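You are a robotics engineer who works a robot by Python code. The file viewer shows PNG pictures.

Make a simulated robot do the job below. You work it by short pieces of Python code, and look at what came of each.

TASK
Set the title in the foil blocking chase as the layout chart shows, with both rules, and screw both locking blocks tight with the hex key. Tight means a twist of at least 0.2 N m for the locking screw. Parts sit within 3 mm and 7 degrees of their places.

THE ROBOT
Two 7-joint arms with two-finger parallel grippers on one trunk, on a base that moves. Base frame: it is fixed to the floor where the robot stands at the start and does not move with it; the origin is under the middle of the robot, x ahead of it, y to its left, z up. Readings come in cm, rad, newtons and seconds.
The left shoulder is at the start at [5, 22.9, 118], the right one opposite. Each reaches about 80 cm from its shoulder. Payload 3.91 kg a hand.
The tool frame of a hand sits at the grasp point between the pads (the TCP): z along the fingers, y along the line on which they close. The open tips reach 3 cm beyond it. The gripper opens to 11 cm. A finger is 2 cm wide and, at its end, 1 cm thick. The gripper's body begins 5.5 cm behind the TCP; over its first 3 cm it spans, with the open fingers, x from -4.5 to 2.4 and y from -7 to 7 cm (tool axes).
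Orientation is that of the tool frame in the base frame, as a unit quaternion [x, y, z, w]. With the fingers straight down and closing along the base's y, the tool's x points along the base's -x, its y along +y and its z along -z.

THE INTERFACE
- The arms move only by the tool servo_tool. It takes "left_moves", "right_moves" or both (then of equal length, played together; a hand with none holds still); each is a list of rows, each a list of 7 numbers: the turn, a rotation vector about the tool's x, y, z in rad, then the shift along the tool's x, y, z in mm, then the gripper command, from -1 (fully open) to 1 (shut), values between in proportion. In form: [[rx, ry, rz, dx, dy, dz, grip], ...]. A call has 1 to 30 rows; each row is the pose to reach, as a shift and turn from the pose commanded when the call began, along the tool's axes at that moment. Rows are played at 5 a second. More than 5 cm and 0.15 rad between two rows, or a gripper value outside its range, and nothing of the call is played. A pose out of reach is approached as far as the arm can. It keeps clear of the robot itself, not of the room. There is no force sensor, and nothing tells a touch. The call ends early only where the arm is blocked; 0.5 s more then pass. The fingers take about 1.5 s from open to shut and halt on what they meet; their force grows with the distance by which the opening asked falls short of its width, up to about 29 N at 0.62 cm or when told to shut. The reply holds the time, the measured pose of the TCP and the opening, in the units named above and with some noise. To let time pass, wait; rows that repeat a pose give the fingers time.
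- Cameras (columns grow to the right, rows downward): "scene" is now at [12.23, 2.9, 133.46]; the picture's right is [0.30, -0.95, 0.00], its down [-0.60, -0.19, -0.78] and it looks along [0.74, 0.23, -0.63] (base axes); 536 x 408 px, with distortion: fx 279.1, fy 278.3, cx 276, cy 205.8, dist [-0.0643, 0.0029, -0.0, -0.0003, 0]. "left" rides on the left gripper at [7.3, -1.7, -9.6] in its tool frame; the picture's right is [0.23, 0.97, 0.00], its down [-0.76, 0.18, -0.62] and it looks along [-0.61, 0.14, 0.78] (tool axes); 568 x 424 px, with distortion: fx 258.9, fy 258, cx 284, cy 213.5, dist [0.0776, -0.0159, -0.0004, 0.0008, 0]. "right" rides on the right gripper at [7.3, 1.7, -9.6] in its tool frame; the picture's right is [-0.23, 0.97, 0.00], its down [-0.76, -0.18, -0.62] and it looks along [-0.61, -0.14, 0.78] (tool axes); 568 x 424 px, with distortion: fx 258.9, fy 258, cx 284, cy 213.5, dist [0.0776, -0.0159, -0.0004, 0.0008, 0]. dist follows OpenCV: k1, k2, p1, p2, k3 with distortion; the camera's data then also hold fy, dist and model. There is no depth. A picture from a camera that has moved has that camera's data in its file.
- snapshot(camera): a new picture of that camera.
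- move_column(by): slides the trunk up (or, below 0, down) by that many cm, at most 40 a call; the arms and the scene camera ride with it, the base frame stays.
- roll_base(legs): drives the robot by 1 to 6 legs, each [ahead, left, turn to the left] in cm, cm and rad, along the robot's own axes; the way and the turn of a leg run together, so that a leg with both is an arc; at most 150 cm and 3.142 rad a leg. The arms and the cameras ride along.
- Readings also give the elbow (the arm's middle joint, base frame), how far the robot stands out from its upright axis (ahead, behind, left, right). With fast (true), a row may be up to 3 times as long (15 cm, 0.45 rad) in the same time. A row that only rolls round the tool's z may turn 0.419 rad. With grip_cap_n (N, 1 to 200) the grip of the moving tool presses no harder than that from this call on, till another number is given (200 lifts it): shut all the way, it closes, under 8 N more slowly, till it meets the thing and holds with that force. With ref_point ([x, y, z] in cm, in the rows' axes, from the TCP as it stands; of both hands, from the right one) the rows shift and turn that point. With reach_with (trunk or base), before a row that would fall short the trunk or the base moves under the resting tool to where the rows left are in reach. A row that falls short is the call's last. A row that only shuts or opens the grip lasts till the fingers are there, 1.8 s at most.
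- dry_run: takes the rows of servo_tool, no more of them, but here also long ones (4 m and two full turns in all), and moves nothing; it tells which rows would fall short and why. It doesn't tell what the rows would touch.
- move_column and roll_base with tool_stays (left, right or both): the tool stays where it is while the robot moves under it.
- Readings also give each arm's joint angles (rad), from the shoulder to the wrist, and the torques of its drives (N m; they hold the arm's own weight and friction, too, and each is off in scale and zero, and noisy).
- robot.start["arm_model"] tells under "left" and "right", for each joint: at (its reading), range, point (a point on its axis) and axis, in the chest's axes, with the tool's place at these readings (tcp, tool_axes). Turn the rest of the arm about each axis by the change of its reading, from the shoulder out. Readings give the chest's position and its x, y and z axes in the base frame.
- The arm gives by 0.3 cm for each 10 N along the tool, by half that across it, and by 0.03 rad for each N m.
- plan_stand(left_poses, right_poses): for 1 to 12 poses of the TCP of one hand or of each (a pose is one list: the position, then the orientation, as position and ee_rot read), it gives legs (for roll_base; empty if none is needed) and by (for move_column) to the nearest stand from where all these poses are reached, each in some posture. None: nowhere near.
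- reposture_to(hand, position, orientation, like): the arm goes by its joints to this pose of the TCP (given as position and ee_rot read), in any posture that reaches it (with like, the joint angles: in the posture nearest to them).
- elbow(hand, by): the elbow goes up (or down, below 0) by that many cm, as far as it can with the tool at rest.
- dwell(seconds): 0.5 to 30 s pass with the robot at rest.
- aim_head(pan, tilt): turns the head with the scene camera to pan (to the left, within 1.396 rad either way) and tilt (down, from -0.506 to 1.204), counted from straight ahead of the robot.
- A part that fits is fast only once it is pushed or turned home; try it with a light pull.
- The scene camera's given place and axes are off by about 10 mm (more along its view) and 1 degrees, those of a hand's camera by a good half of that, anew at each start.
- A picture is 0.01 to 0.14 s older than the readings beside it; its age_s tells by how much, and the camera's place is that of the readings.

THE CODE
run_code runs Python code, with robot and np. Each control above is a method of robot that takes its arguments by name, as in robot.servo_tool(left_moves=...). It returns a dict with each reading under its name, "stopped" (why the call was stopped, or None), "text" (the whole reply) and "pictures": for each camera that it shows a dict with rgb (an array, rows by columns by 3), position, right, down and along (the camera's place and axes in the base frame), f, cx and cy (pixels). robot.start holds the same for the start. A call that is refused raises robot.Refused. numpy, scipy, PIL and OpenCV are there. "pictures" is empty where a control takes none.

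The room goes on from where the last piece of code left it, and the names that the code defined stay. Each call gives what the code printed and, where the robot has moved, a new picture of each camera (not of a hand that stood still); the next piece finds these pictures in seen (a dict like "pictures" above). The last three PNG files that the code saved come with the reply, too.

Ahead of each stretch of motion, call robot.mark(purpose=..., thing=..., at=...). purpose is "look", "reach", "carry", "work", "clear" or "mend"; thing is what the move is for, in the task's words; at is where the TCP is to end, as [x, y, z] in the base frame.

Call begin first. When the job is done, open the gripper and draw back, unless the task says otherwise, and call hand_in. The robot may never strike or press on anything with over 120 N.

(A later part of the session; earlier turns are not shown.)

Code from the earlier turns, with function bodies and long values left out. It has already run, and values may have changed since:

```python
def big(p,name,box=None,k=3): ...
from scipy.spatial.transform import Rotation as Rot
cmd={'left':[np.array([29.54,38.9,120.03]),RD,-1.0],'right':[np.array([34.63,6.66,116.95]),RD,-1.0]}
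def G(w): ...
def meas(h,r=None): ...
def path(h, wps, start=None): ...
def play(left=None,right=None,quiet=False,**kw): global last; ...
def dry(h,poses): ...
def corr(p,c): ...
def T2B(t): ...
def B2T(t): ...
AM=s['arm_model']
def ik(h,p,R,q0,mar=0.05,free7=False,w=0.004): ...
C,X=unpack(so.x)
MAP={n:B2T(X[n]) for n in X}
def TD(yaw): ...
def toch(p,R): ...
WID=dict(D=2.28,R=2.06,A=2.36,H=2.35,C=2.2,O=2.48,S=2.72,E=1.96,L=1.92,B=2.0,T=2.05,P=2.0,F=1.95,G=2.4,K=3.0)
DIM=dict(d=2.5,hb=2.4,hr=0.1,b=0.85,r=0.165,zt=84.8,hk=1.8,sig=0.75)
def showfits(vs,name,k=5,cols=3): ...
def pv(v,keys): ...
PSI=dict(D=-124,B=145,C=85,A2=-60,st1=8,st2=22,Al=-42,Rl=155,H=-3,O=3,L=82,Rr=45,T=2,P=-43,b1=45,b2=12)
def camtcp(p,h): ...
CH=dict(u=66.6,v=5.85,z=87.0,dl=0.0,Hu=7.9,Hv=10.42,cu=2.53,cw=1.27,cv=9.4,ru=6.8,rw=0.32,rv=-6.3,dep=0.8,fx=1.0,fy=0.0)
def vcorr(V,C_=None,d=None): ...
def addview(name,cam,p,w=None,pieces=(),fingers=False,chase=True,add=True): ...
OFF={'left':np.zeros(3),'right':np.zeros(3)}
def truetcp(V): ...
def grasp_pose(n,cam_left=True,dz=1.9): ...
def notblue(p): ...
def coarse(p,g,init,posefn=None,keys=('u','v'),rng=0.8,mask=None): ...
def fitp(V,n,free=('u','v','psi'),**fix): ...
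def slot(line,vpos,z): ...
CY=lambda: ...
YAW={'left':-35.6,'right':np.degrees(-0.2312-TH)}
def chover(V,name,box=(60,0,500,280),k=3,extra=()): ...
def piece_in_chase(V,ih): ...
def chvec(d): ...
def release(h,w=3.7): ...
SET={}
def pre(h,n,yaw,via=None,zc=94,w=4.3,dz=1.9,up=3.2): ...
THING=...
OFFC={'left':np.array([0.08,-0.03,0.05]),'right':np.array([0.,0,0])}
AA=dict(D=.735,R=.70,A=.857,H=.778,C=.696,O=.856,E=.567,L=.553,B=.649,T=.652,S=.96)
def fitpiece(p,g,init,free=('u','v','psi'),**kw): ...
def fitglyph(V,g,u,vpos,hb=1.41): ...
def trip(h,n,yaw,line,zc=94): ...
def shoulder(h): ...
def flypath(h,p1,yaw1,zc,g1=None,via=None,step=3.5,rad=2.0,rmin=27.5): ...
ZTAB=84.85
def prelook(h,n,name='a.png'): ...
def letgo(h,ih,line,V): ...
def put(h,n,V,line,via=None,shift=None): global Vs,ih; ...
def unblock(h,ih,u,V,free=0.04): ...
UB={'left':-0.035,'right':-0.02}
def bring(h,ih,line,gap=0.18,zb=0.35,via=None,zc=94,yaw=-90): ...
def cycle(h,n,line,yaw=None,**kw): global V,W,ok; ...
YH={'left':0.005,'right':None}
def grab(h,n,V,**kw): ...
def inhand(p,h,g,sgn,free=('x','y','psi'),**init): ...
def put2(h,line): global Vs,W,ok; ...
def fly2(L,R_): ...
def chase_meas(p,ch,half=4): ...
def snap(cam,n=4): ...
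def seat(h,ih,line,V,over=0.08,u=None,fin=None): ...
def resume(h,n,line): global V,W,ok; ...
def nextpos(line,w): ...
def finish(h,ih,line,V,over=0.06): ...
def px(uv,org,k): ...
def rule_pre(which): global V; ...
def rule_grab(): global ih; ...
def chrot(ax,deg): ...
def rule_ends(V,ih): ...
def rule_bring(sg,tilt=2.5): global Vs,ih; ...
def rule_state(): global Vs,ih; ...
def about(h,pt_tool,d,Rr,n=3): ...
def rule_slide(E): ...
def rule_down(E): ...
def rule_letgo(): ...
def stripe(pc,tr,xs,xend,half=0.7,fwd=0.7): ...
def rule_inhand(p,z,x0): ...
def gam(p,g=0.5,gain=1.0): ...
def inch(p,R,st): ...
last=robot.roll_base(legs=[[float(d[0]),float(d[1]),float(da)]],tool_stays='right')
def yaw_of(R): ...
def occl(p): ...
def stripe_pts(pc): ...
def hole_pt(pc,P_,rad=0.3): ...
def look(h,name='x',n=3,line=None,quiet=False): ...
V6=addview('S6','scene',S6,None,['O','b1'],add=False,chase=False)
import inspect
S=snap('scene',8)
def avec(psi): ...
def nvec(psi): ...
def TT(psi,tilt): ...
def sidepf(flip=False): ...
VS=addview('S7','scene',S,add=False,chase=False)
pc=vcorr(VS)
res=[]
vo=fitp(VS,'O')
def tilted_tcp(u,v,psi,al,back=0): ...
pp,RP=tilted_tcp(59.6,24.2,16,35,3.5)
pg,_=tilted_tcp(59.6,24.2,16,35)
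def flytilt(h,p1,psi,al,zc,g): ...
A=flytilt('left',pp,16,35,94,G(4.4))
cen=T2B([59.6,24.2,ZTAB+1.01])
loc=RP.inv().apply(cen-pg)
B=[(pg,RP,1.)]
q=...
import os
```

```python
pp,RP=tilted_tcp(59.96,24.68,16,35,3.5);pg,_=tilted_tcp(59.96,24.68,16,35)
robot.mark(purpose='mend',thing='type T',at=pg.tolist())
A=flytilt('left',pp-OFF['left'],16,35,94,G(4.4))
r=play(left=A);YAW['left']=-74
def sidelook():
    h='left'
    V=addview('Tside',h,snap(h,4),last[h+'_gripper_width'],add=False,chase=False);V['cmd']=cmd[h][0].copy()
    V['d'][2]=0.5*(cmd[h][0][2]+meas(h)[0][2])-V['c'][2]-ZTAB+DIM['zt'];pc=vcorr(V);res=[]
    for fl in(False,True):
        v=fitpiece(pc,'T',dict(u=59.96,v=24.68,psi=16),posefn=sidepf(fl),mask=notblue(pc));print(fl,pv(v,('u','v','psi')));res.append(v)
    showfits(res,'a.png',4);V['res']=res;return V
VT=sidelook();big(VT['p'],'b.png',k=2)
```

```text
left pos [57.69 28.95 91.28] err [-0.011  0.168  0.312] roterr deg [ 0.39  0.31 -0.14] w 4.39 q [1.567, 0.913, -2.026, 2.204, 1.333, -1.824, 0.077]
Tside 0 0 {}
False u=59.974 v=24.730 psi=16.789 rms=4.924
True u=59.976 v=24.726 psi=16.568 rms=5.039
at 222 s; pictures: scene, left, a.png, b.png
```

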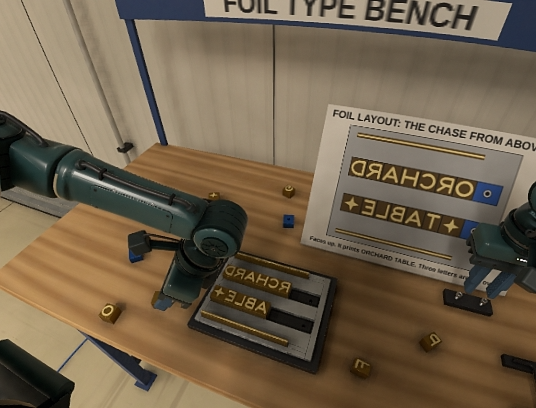

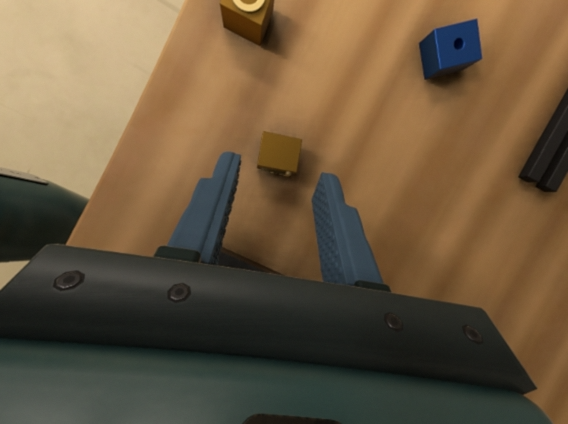

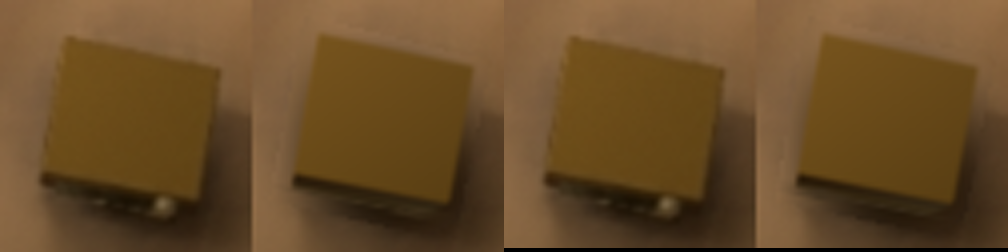

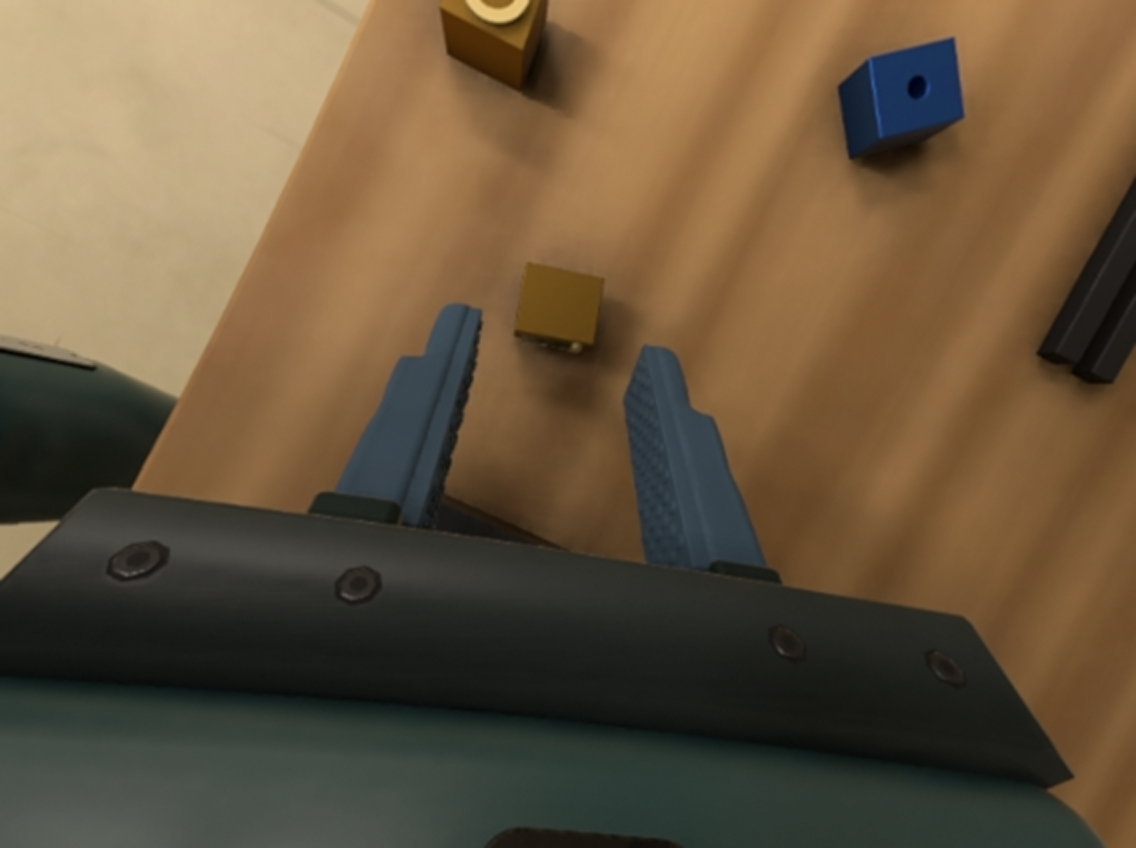

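```python
h='left';v=VT['res'][0];psiT=16.7
pg,RP=tilted_tcp(v['u'],v['v'],psiT,35)
d=pg-truetcp(VT)[0];p=cmd[h][0];print(d,B2T(p+d),B2T(pg))
pcT=vcorr(VT);vb=fitpiece(pcT,'K',coarse(pcT,'K',dict(u=MAP['b1'][0],v=MAP['b1'][1],psi=PSI['b1'])),('u','v','psi','hb','w','d'));print(pv(vb,('u','v','psi','hb','w','d')));showfits([vb],'c.png',5)
r=play(left=path(h,[(p+d*0.5,RP,G(4.0),dict(n=2,ease=False)),(p+d,None,None,dict(n=2)),(None,None,1.0,dict(n=1))]));YAW[h]=psiT-90
Pg=snap(h,4);big(Pg,'b.png',(190,110,370,270),5)
```

```text
[-0.759  1.71  -2.993] [60.355 23.01  87.975] [60.452 23.135 88.101]
u=67.334 v=36.483 psi=-48.506 hb=1.460 w=3.026 d=2.489 rms=5.194
left pos [57.06 30.47 88.05] err [ 0.118 -0.023  0.075] roterr deg [ 0.3   0.25 -0.15] w 2.46 q [1.506, 0.949, -2.072, 2.175, 1.241, -1.765, 0.058]
at 224 s; pictures: scene, left, c.png, b.png
```

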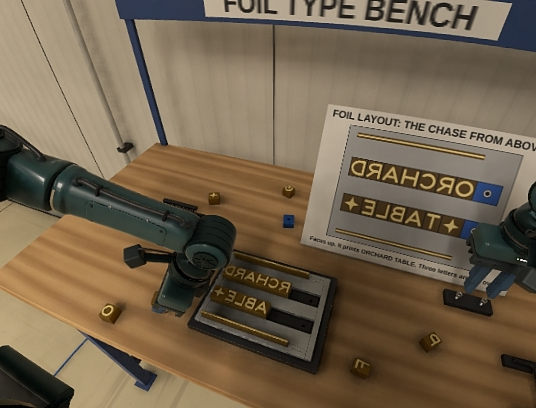

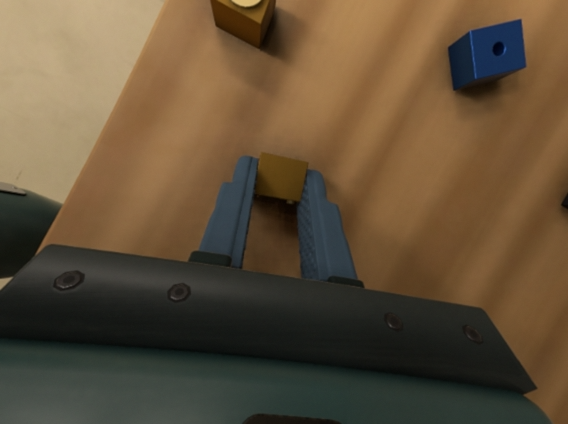

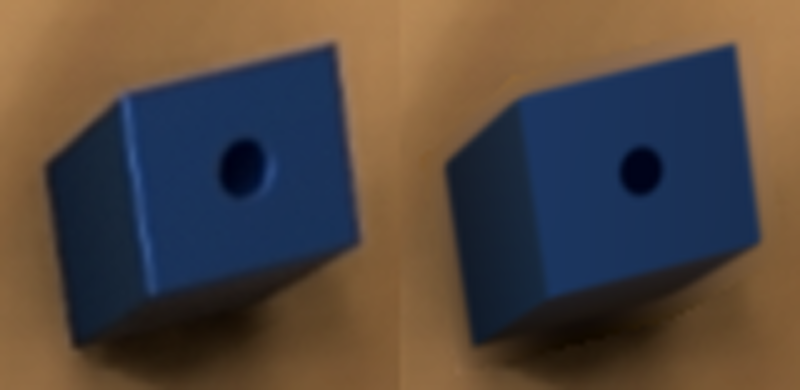

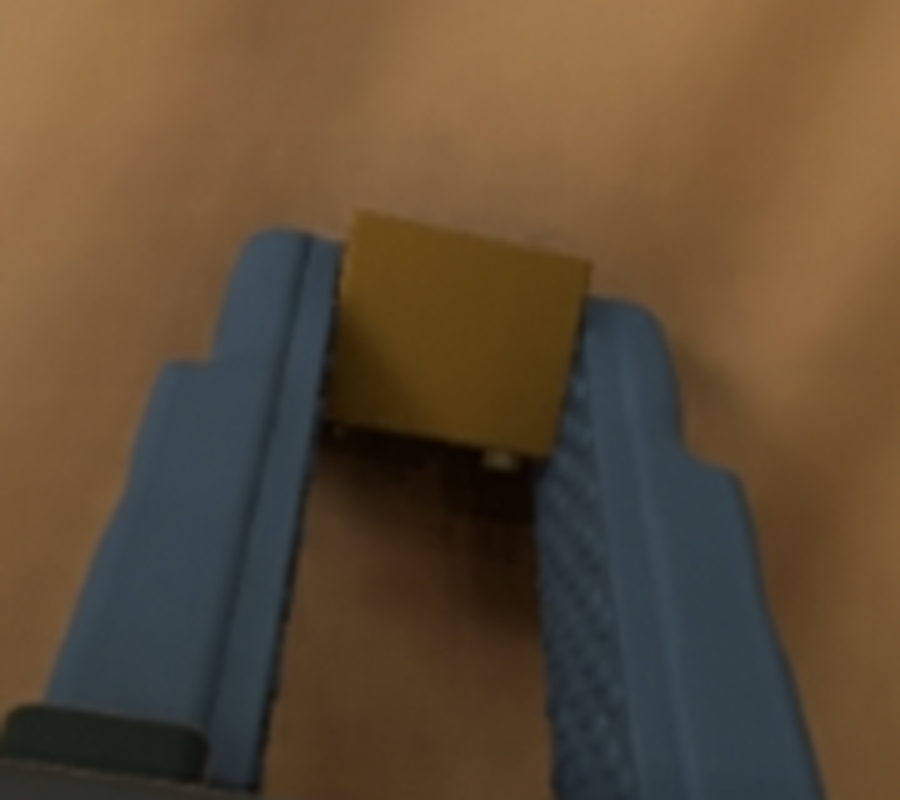

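```python
pcg=corr(Pg,C[h]);tp,tR=camtcp(Pg,h);dz=0.5*(cmd[h][0][2]+meas(h)[0][2])-tp[2]
vg=fitpiece(pcg,'T',dict(u=v['u'],v=v['v'],psi=psiT,zt=ZTAB-dz),posefn=sidepf(False),mask=notblue(pcg));print(pv(vg,('u','v','psi')),dz)
cenT=T2B([vg['u'],vg['v'],ZTAB-dz+1.012]);loc=tR.inv().apply(cenT-tp);print('centre in tool',loc)
p0=cmd[h][0];c0=p0+RP.apply(loc);robot.mark(purpose='mend',thing='type T',at=(T2B([61.5,24.6,ZTAB+1.26])-TT(0,-46).apply(loc)).tolist())
B=[(p0+[0,0,.35],RP,1.),(p0+[0,0,.9],RP,1.)]
N=14
for i in range(1,N+1):
    s=i/N;s=s-0.45*np.sin(2*np.pi*s)/(2*np.pi)*1.0
    R=TT(psiT*(1-s),35-81*s);c=c0*(1-s)+T2B([61.5,24.6,0])*s;c[2]=c0[2]+0.9+0.7*np.sin(np.pi*min(1,s*1.0))+0.5*s
    B.append((c-R.apply(loc),R,1.))
print(max((B[i+1][1]*B[i][1].inv()).magnitude() for i in range(len(B)-1)))
if max((B[i+1][1]*B[i][1].inv()).magnitude() for i in range(len(B)-1))<0.149:
    r=play(left=B);YAW[h]=-90
    S=snap('scene');big(S,'a.png',(40,200,240,350),5)
```

```text
u=60.504 v=24.765 psi=17.592 rms=4.827 -0.09207644237130808
centre in tool [0.124 0.665 2.722]
0.14795303288618447
left pos [56.83 34.03 89.31] err [-0.149  0.043  0.113] roterr deg [ 0.5   0.03 -0.25] w 2.45 q [1.511, 1.655, -2.061, 1.88, 2.33, -1.011, -1.785]
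at 227 s; pictures: scene, left, a.png
```

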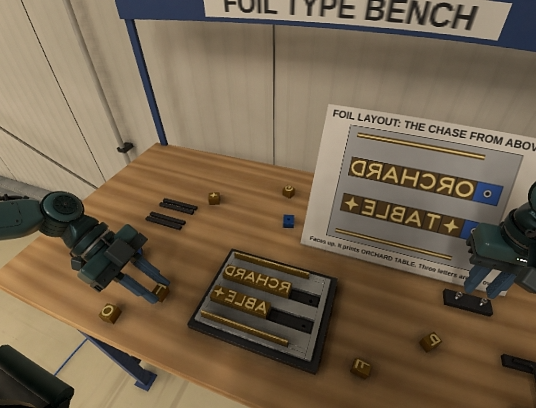

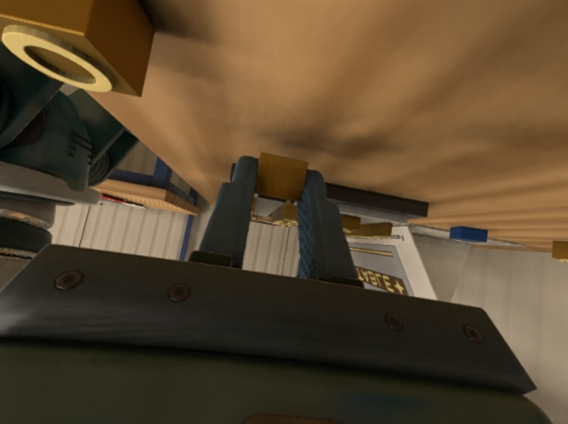

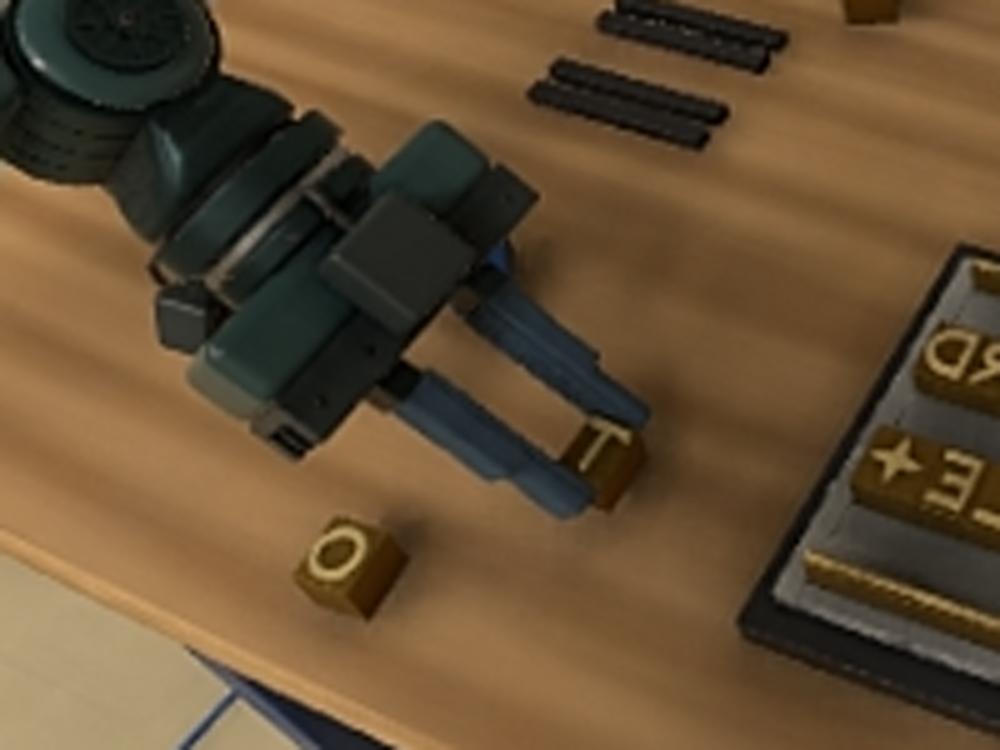

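```python
p=cmd[h][0]
r=play(left=path(h,[(p-[0,0,0.95],None,None,dict(n=2,ease=False)),(p-[0,0,1.27],None,None,dict(n=2)),(None,None,G(4.3),dict(n=1))]))
loc[1]=0;cen=cmd[h][0]+cmd[h][1].apply(loc);ct=B2T(cen);print(ct)
S=snap('scene');big(S,'a.png',(90,240,210,330),7)
```

```text
left pos [56.82 34.09 88.08] err [-0.159  0.103  0.153] roterr deg [ 0.57  0.02 -0.07] w 4.26 q [1.491, 1.63, -2.082, 1.861, 2.347, -0.977, -1.82]
[60.835 24.6   85.947]
at 229 s; pictures: scene, left, a.png
```

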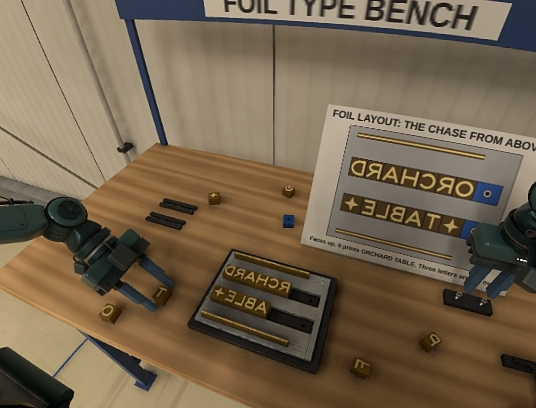

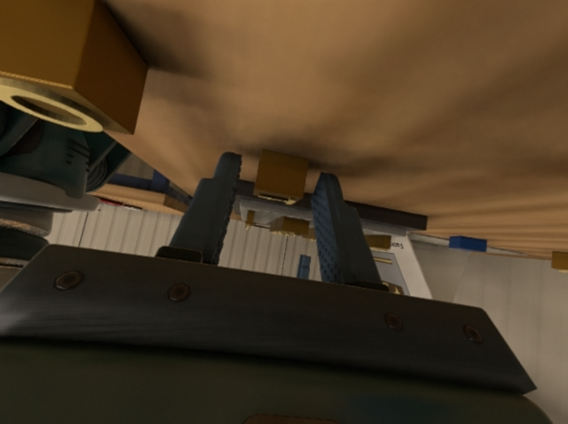

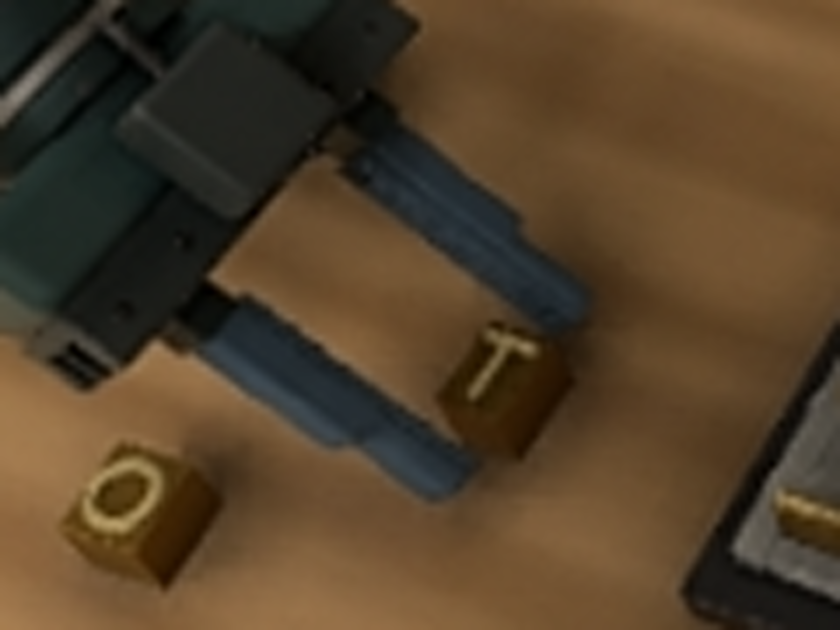

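```python
MAP['T']=np.array([60.75,24.75,87.128]);PSI['T']=0.0
gp,_=grasp_pose('T');robot.mark(purpose='reach',thing='type T',at=gp.tolist())
p,R,g=cmd[h];tip0=p+R.apply([0,0,3]);tip1=gp+[0,0,2.0-3]-OFF[h];B=[];N=8
for i in range(1,N+1):
    s=i/N;s=s-0.35*np.sin(2*np.pi*s)/(2*np.pi);R=TT(0,-46*(1-s));tp_=tip0*(1-s)+tip1*s;tp_[2]=tip0[2]+(tip1[2]-tip0[2])*np.sin(s*np.pi/2)
    B.append((tp_-R.apply([0,0,3]),R,G(4.3)))
r=play(left=B);YAW[h]=-90
V=prelook(h,'T')
```

```text
left pos [57.1  32.16 91.35] err [0.047 0.071 0.322] roterr deg [ 0.31  0.18 -0.17] w 4.26 q [1.504, 1.497, -1.843, 2.311, 1.333, -1.333, -0.7]
Tpre 0 0 {}
T u=60.757 v=24.896 psi=0.099 w=1.952 d=2.483 rms=3.420
T u=60.758 v=24.898 psi=-0.021 rms=3.840 map [60.75  24.75  87.128]
at 231 s; pictures: scene, left, a.png
```

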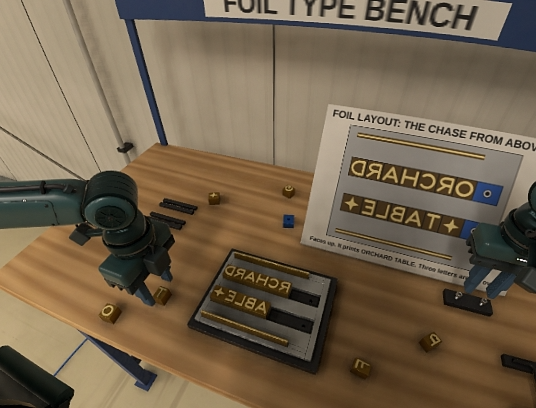

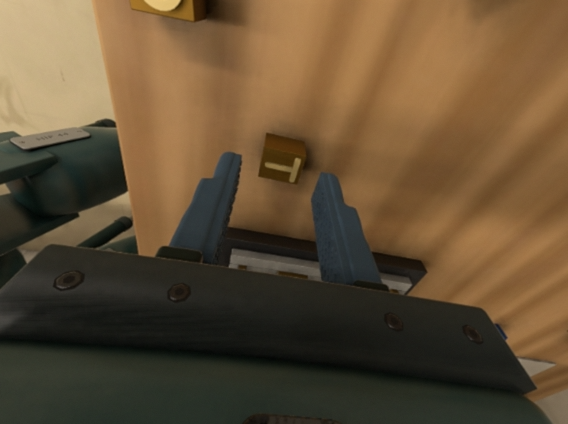

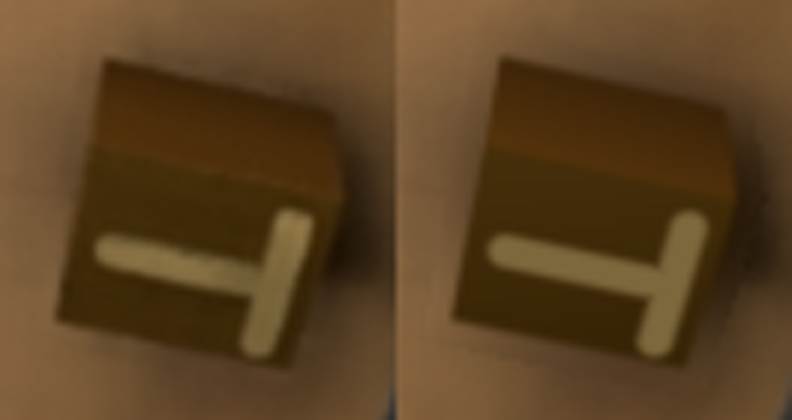

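```python
WID['T']=1.97;AA['T']=0.635
ih=grab(h,'T',V,zin=3.88,shift=0.2);showfits([ih],'b.png',6)
print(meas(h)[0][2]-ZTAB)
```

```text
left pos [57.15 32.22 88.98] err [0.011 0.143 0.25 ] roterr deg [ 0.23  0.26 -0.15] w 2.47 q [1.447, 1.47, -1.873, 2.278, 1.276, -1.267, -0.686]
in hand x=0.166 y=-0.030 z=4.005 psi=-1.051 w=1.970 rms=5.930
4.13000000000001
at 233 s; pictures: scene, left, b.png
```

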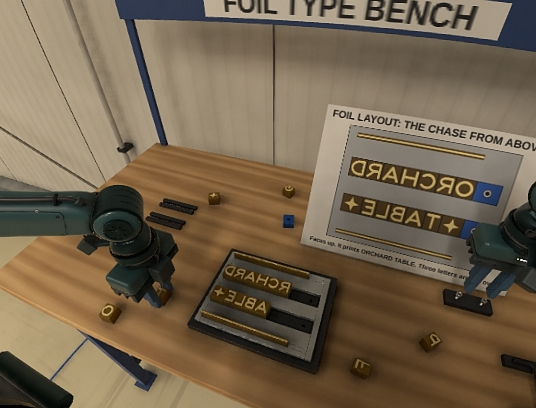

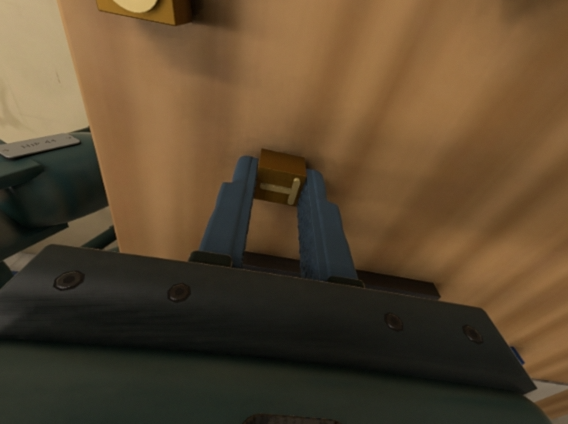

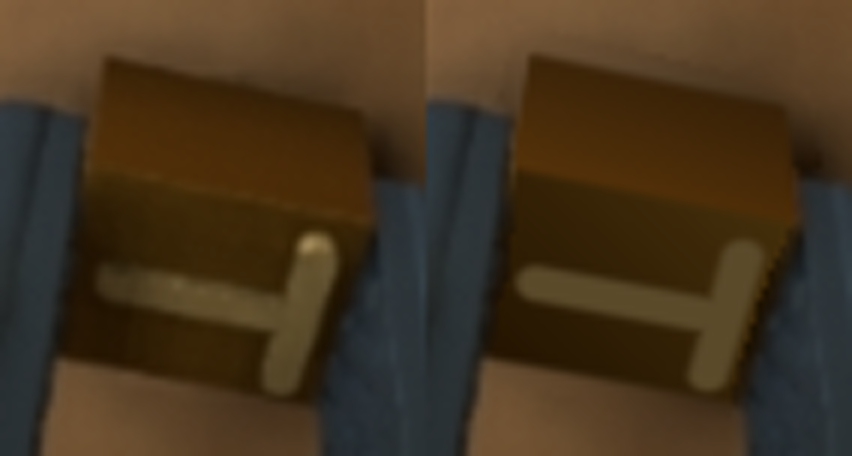

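```python
i2=inhand(ih['pic'],h,'T',1,('x','z','psi'),z=4.05,y=YH[h],w=1.97);print(pv(i2,('x','z','psi')))
i3=inhand(ih['pic'],h,'T',1,('x','psi'),z=4.08,y=YH[h],w=1.97);print(pv(i3,('x','z','psi')))
ih['z']=4.08;ih['x']=i3['x']
def carrypath(h,p1,yaw1,zc,via=None,step=2.4,lift=(0.35,1.0)):
    sv=list(cmd[h]);p,R,g=sv;A=[(p+[0,0,l],R,g) for l in lift];cmd[h]=list(A[-1])
    try: A+=flypath(h,p1,yaw1,zc,via=via,step=step)[1:]
    finally: cmd[h]=sv
    return A
def bring(h,ih,line,gap=0.18,zb=0.35,via=None,zc=94,yaw=-90,vt=None):
    vt=nextpos(line,ih['w']) if vt is None else vt;R=TD(yaw+CY());off=R.apply([ih['x'],ih['y'],ih['z']])
    robot.mark(purpose='carry',thing=THING[ih['name']],at=(slot(line,vt,-0.78)-off).tolist())
    play(**{h:carrypath(h,slot(line,vt-gap,zb)-off-chvec(OFFC[h]-[UB[h],0,0]),yaw+CY(),zc,via=via)});YAW[h]=yaw+CY()
    assert abs(last[h+'_gripper_width']-2.48)<0.09,'LOST'
    V=look(h);Pc,ya,ti=piece_in_chase(V,ih);print('piece',Pc,'want %.3f %.3f'%(CH['cu']*line+UB[h],vt-gap),'yaw %.2f'%ya,'tilt',ti);return V
OFFC['left']=np.array([0.0,0.0,0.05])
print(nextpos(-1,1.97),SET[-1][-1][1]-1.217-0.985)
Vs=bring(h,ih,-1,gap=0.42,zb=0.3,zc=94.5)
i4=inhand(Vs['p'],h,'T',1,('x','psi'),z=4.08,y=YH[h],w=1.97);print(pv(i4,('x','z','psi')))
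chover(Vs,'c.png',(130,20,470,270),4)
```

```text
x=0.052 z=4.191 psi=-0.782 rms=5.777
x=0.120 z=4.080 psi=-1.030 rms=6.025
-2.5320000000000005 -2.486095993595651
left pos [63.2  10.79 91.48] err [ 0.014 -0.078  0.151] roterr deg [ 0.23  0.26 -0.32] w 2.46 q [1.457, 0.681, -1.759, 2.162, 1.354, -1.412, -0.035]
 look n=24/20/1 out=0 sd [0.014 0.018 0.012] tcp [-2.451 -3.145  4.414] true-cmd [ 0.081 -0.074  0.084] read-cmd [ 0.004 -0.079  0.151] lm H-0.01 C0.02 R0.03 A-0.00
piece [-2.463 -3.025  0.334] want -2.527 -2.952 yaw -0.17 tilt [-0.254  0.017]
x=0.135 z=4.080 psi=-0.147 rms=7.845
at 237 s; pictures: scene, left, c.png
```

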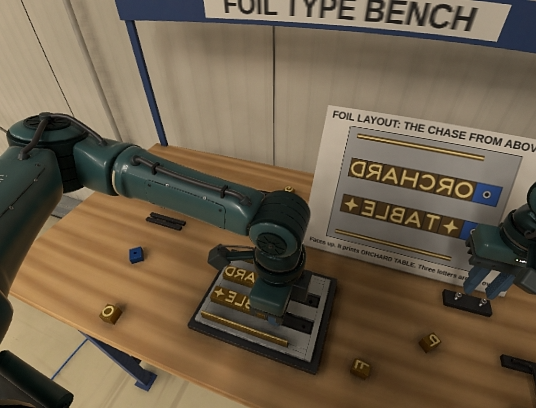

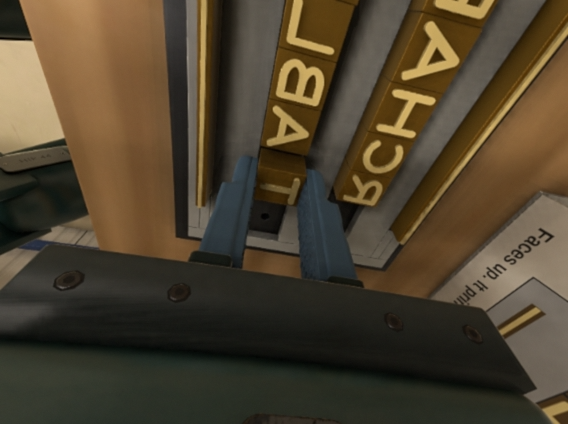

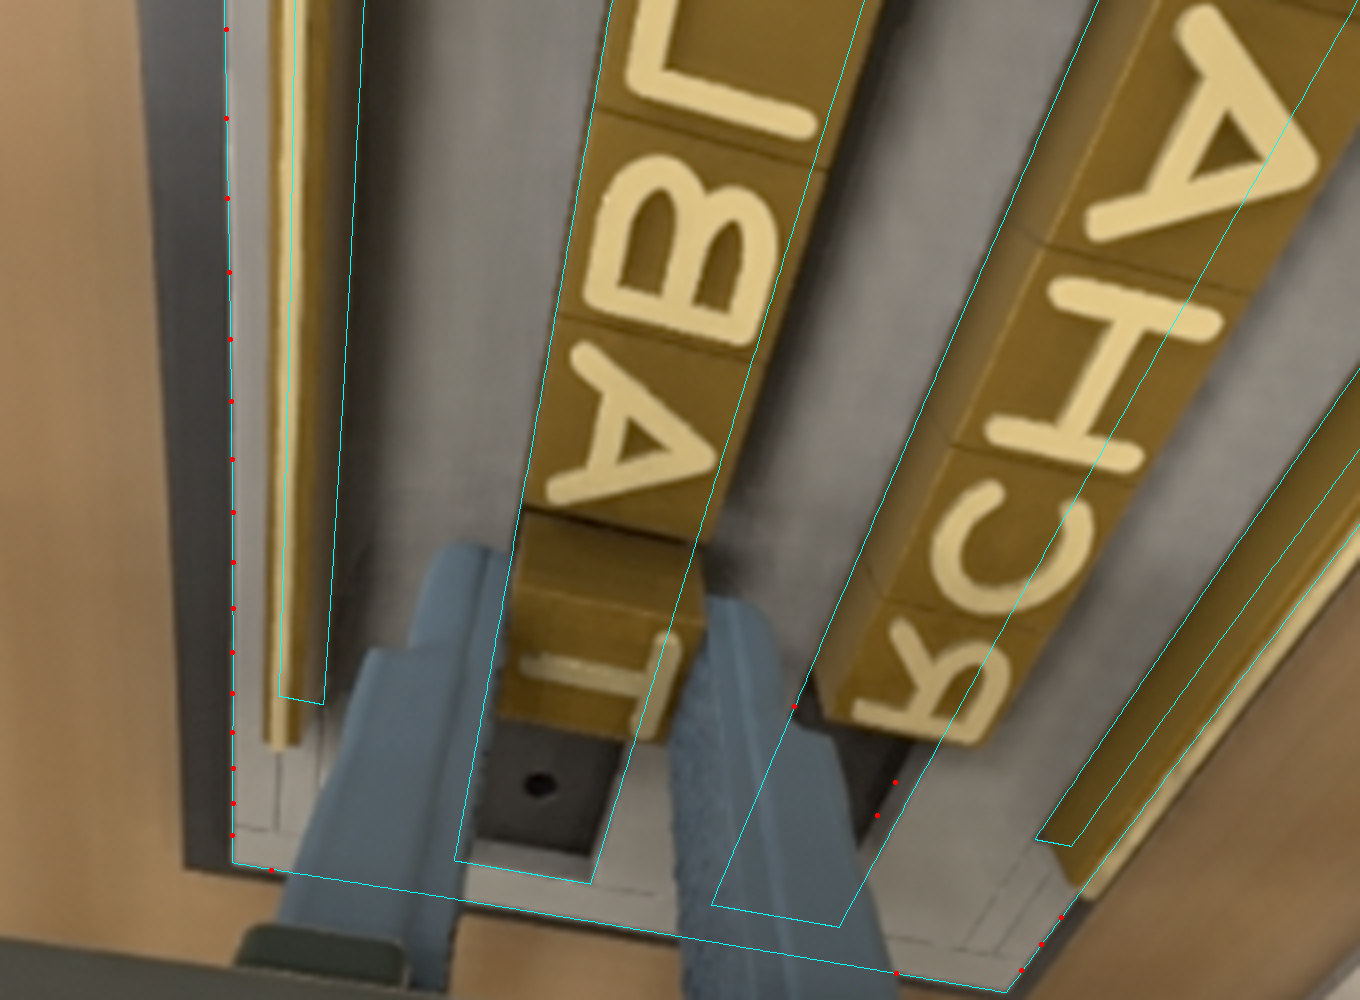

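```python
def nextpos(line,w): return SET[line][-1][1]-SET[line][-1][2]/2-w/2-0.01
ih['z']=4.1;OFFC['left']=np.array([0.05,-0.05,0.05])
Vs,ok=seat(h,ih,-1,Vs);chover(Vs,'c.png',(130,20,470,270),4);print(ok)
```

```text
look n=20/19/1 out=0 sd [0.017 0.019 0.015] tcp [-2.484 -3.054  3.861] true-cmd [0.111 0.017 0.015] read-cmd [ 0.067 -0.008  0.006] lm H-0.02 C0.01 R0.02 A-0.01
entered? [-2.51  -2.936 -0.239] [-0.429 -0.017]
 look n=19/20/1 out=0 sd [0.017 0.018 0.015] tcp [-2.526 -2.625  3.224] true-cmd [ 0.025 -0.073 -0.02 ] read-cmd [-0.131  0.077  0.107] lm H-0.01 C0.01 R0.02 A-0.01
seated [-2.547 -2.501 -0.876] want v -2.496 yaw -0.15 [-0.364  0.059]
True
at 239 s; pictures: scene, left, c.png
```

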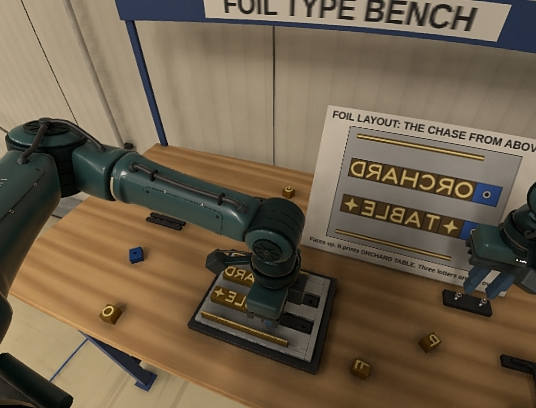

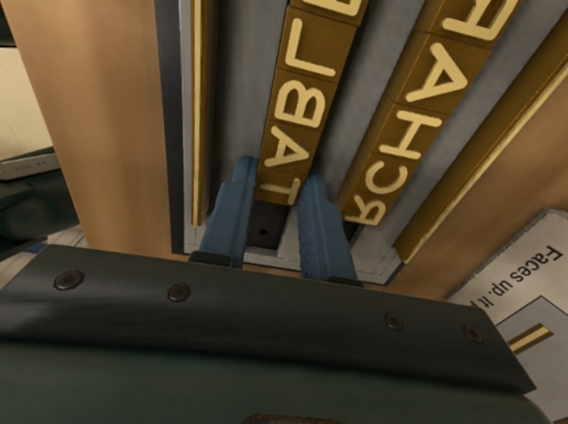

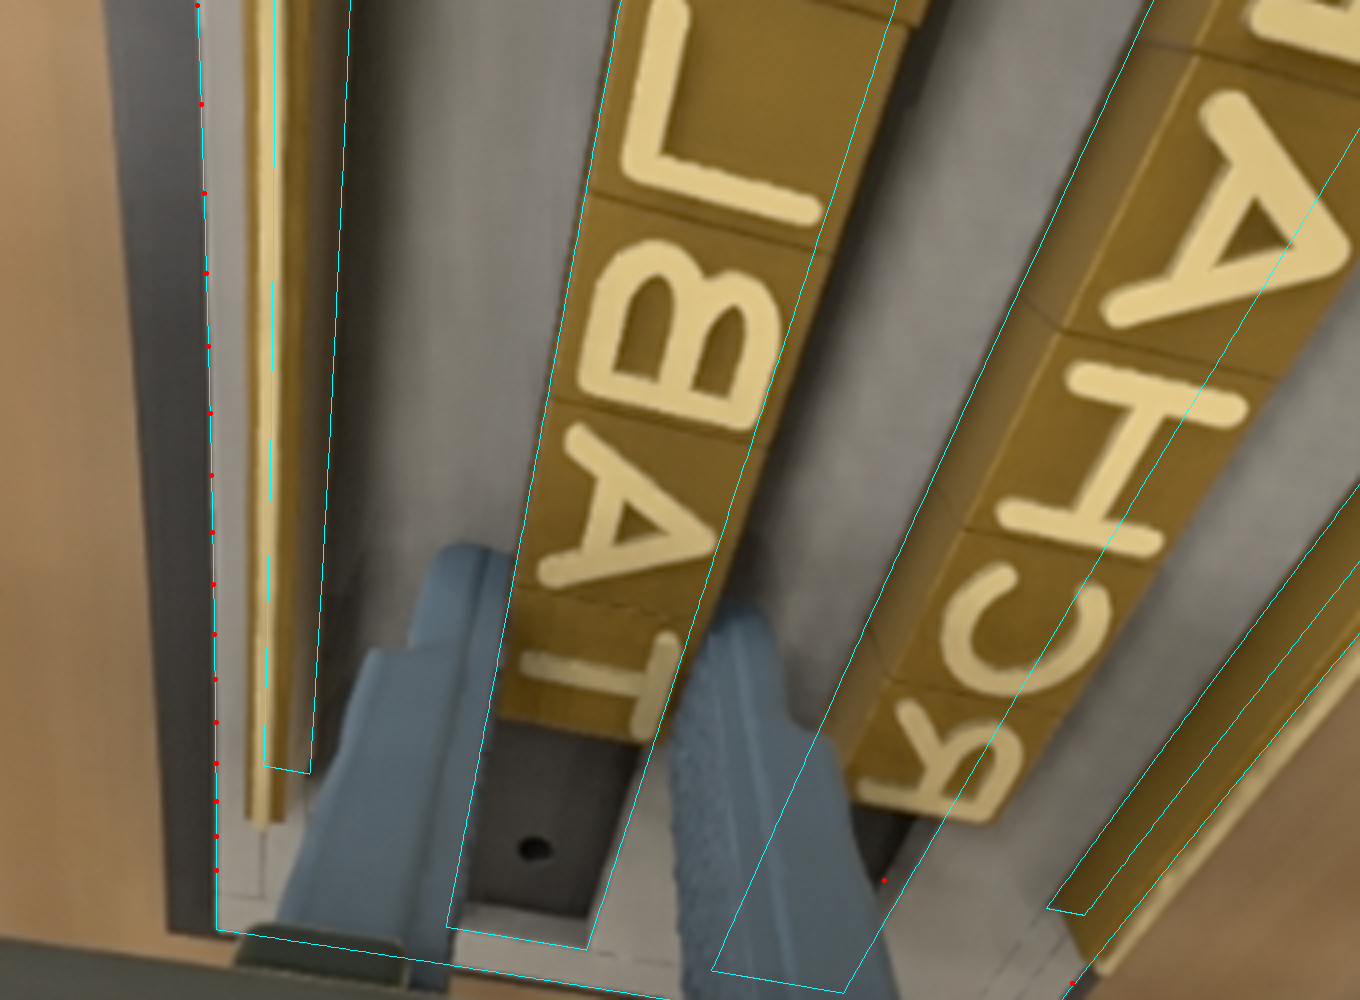

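```python
W=letgo(h,ih,-1,Vs)
n='O';yaw=PSI[n]-90
t=trip(h,n,yaw,1);print(t);assert 'every row' in t[1]
V=pre(h,n,yaw)
pc=vcorr(V);fr=('u','v','psi','w','d','a','b')
v0=fitpiece(pc,'O',dict(u=V['fit']['u'],v=V['fit']['v'],psi=V['fit']['psi']),fr,mask=notblue(pc),rounds=1);print(pv(v0,fr));showfits([v0],'b.png',7)
```

```text
look n=22/16/1 out=0 sd [0.013 0.018 0.014] tcp [-2.538 -2.616  3.216] true-cmd [ 0.013 -0.064 -0.028] read-cmd [-0.13   0.087  0.097] lm H-0.01 C0.01 R0.02 A-0.01
set T glyph [-2.566 -2.473  0.163  5.339] box u=-2.567 v=-2.466 psi=0.641 rms=15.490 held -2.501343509927727 chart -2.612
(12, 'every row is in reach')
left pos [49.72 38.37 92.54] err [-0.113  0.061  0.312] roterr deg [ 0.23  0.11 -0.19] w 4.25 q [1.506, 1.901, -1.82, 2.389, 1.351, -1.351, -0.955]
Opre 0 0 {}
O u=54.406 v=31.655 psi=4.955 w=2.288 d=2.477 rms=5.686
O u=54.407 v=31.654 psi=3.849 rms=6.579 map [54.376 31.633 87.128]
u=54.405 v=31.656 psi=5.021 w=2.288 d=2.476 a=0.859 b=0.814 rms=5.190
at 243 s; pictures: scene, left, c.png, a.png, b.png
```

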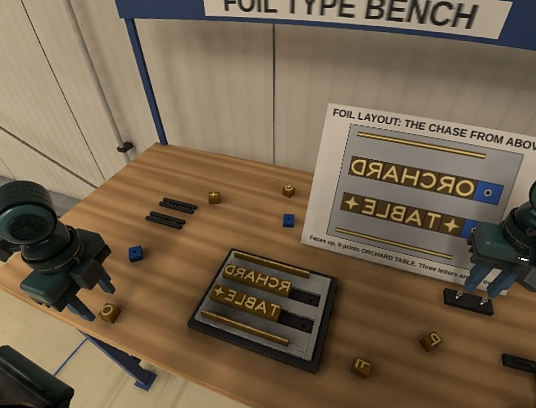

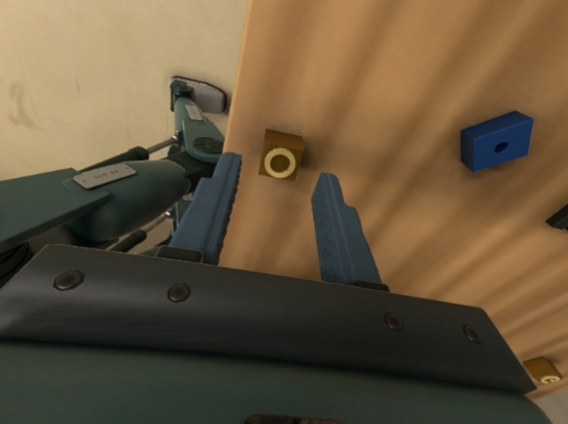

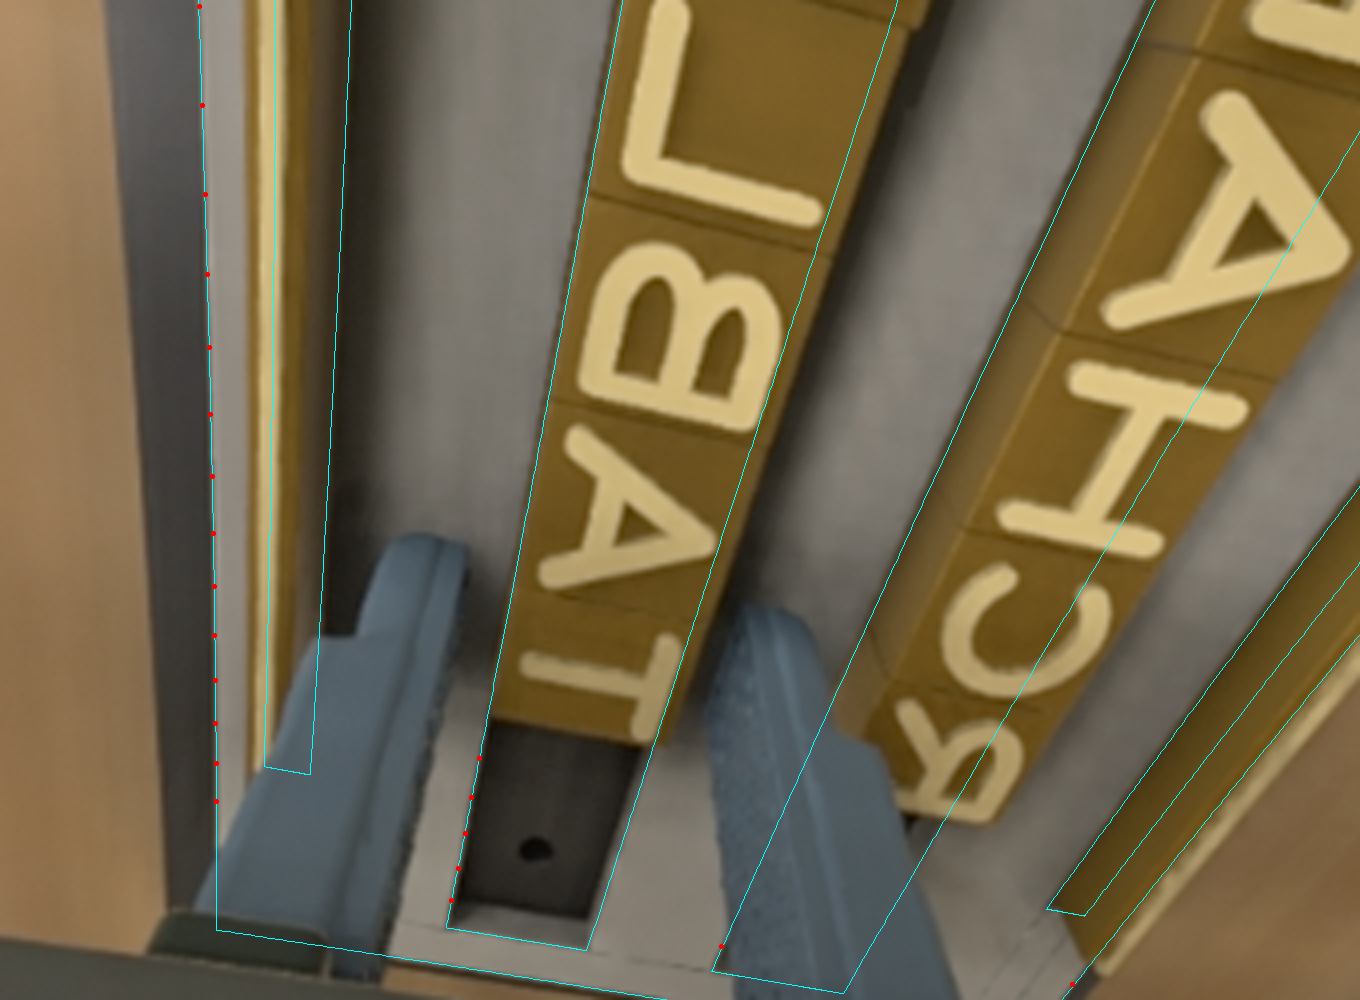

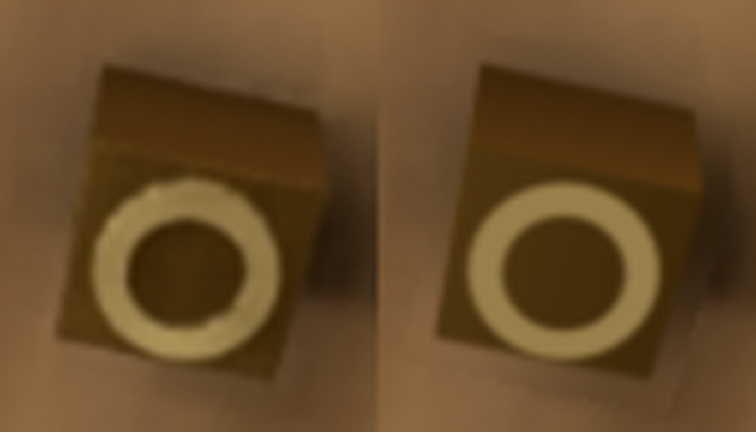

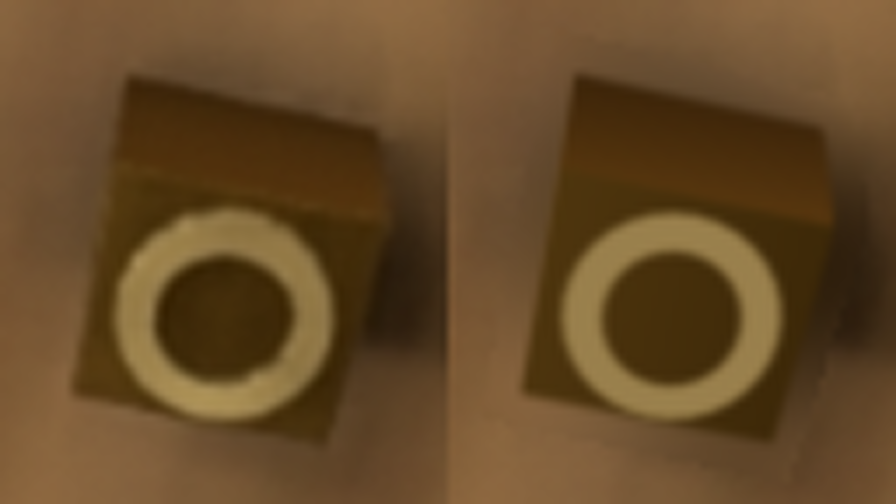

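```python
WID['O']=2.31;V['fit']=v0
vb=fitpiece(pc,'K',coarse(pc,'K',dict(u=MAP['b1'][0],v=MAP['b1'][1],psi=PSI['b1'])),('u','v','psi','hb','w','d'));print(pv(vb,('u','v','psi','hb','w','d')))
ih=grab(h,'O',V,zin=3.88,shift=0.08);showfits([ih],'b.png',6)
assert abs(last[h+'_gripper_width']-2.48)<0.07 and abs(ih['y'])<0.1 and abs(ih['psi'])<3 and abs(ih['x'])<0.6 and meas(h)[0][2]-ZTAB<4.25
Vs=bring(h,ih,1,gap=0.42,zb=0.3,zc=94.5)
i4=inhand(Vs['p'],h,'O',1,('x','psi'),z=ih['z'],y=YH[h],w=2.31);print(pv(i4,('x','z','psi')))
chover(Vs,'c.png',(130,20,470,270),4)
```

```text
u=67.296 v=36.343 psi=-48.918 hb=1.526 w=2.948 d=2.473 rms=2.973
left pos [50.11 38.23 89.09] err [0.135 0.171 0.36 ] roterr deg [ 0.3  0.2 -0.3] w 2.46 q [1.443, 1.833, -1.906, 2.349, 1.257, -1.232, -0.89]
in hand x=0.208 y=-0.036 z=4.060 psi=0.037 w=2.310 rms=11.414
left pos [68.44  8.93 91.4 ] err [ 0.006 -0.092  0.091] roterr deg [-0.01  0.16  0.25] w 2.46 q [1.477, 0.571, -1.744, 1.955, 1.415, -1.398, -0.131]
 look n=26/14/1 out=0 sd [0.011 0.019 0.014] tcp [ 2.406 -5.606  4.294] true-cmd [-0.026 -0.023 -0.016] read-cmd [-0.006 -0.092  0.091] lm C0.01 R0.03 T-0.01
piece [ 2.395 -5.402  0.233] want 2.487 -5.425 yaw 0.12 tilt [-0.226 -0.063]
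x=0.245 z=4.060 psi=1.123 rms=13.599
at 249 s; pictures: scene, left, b.png, c.png
```

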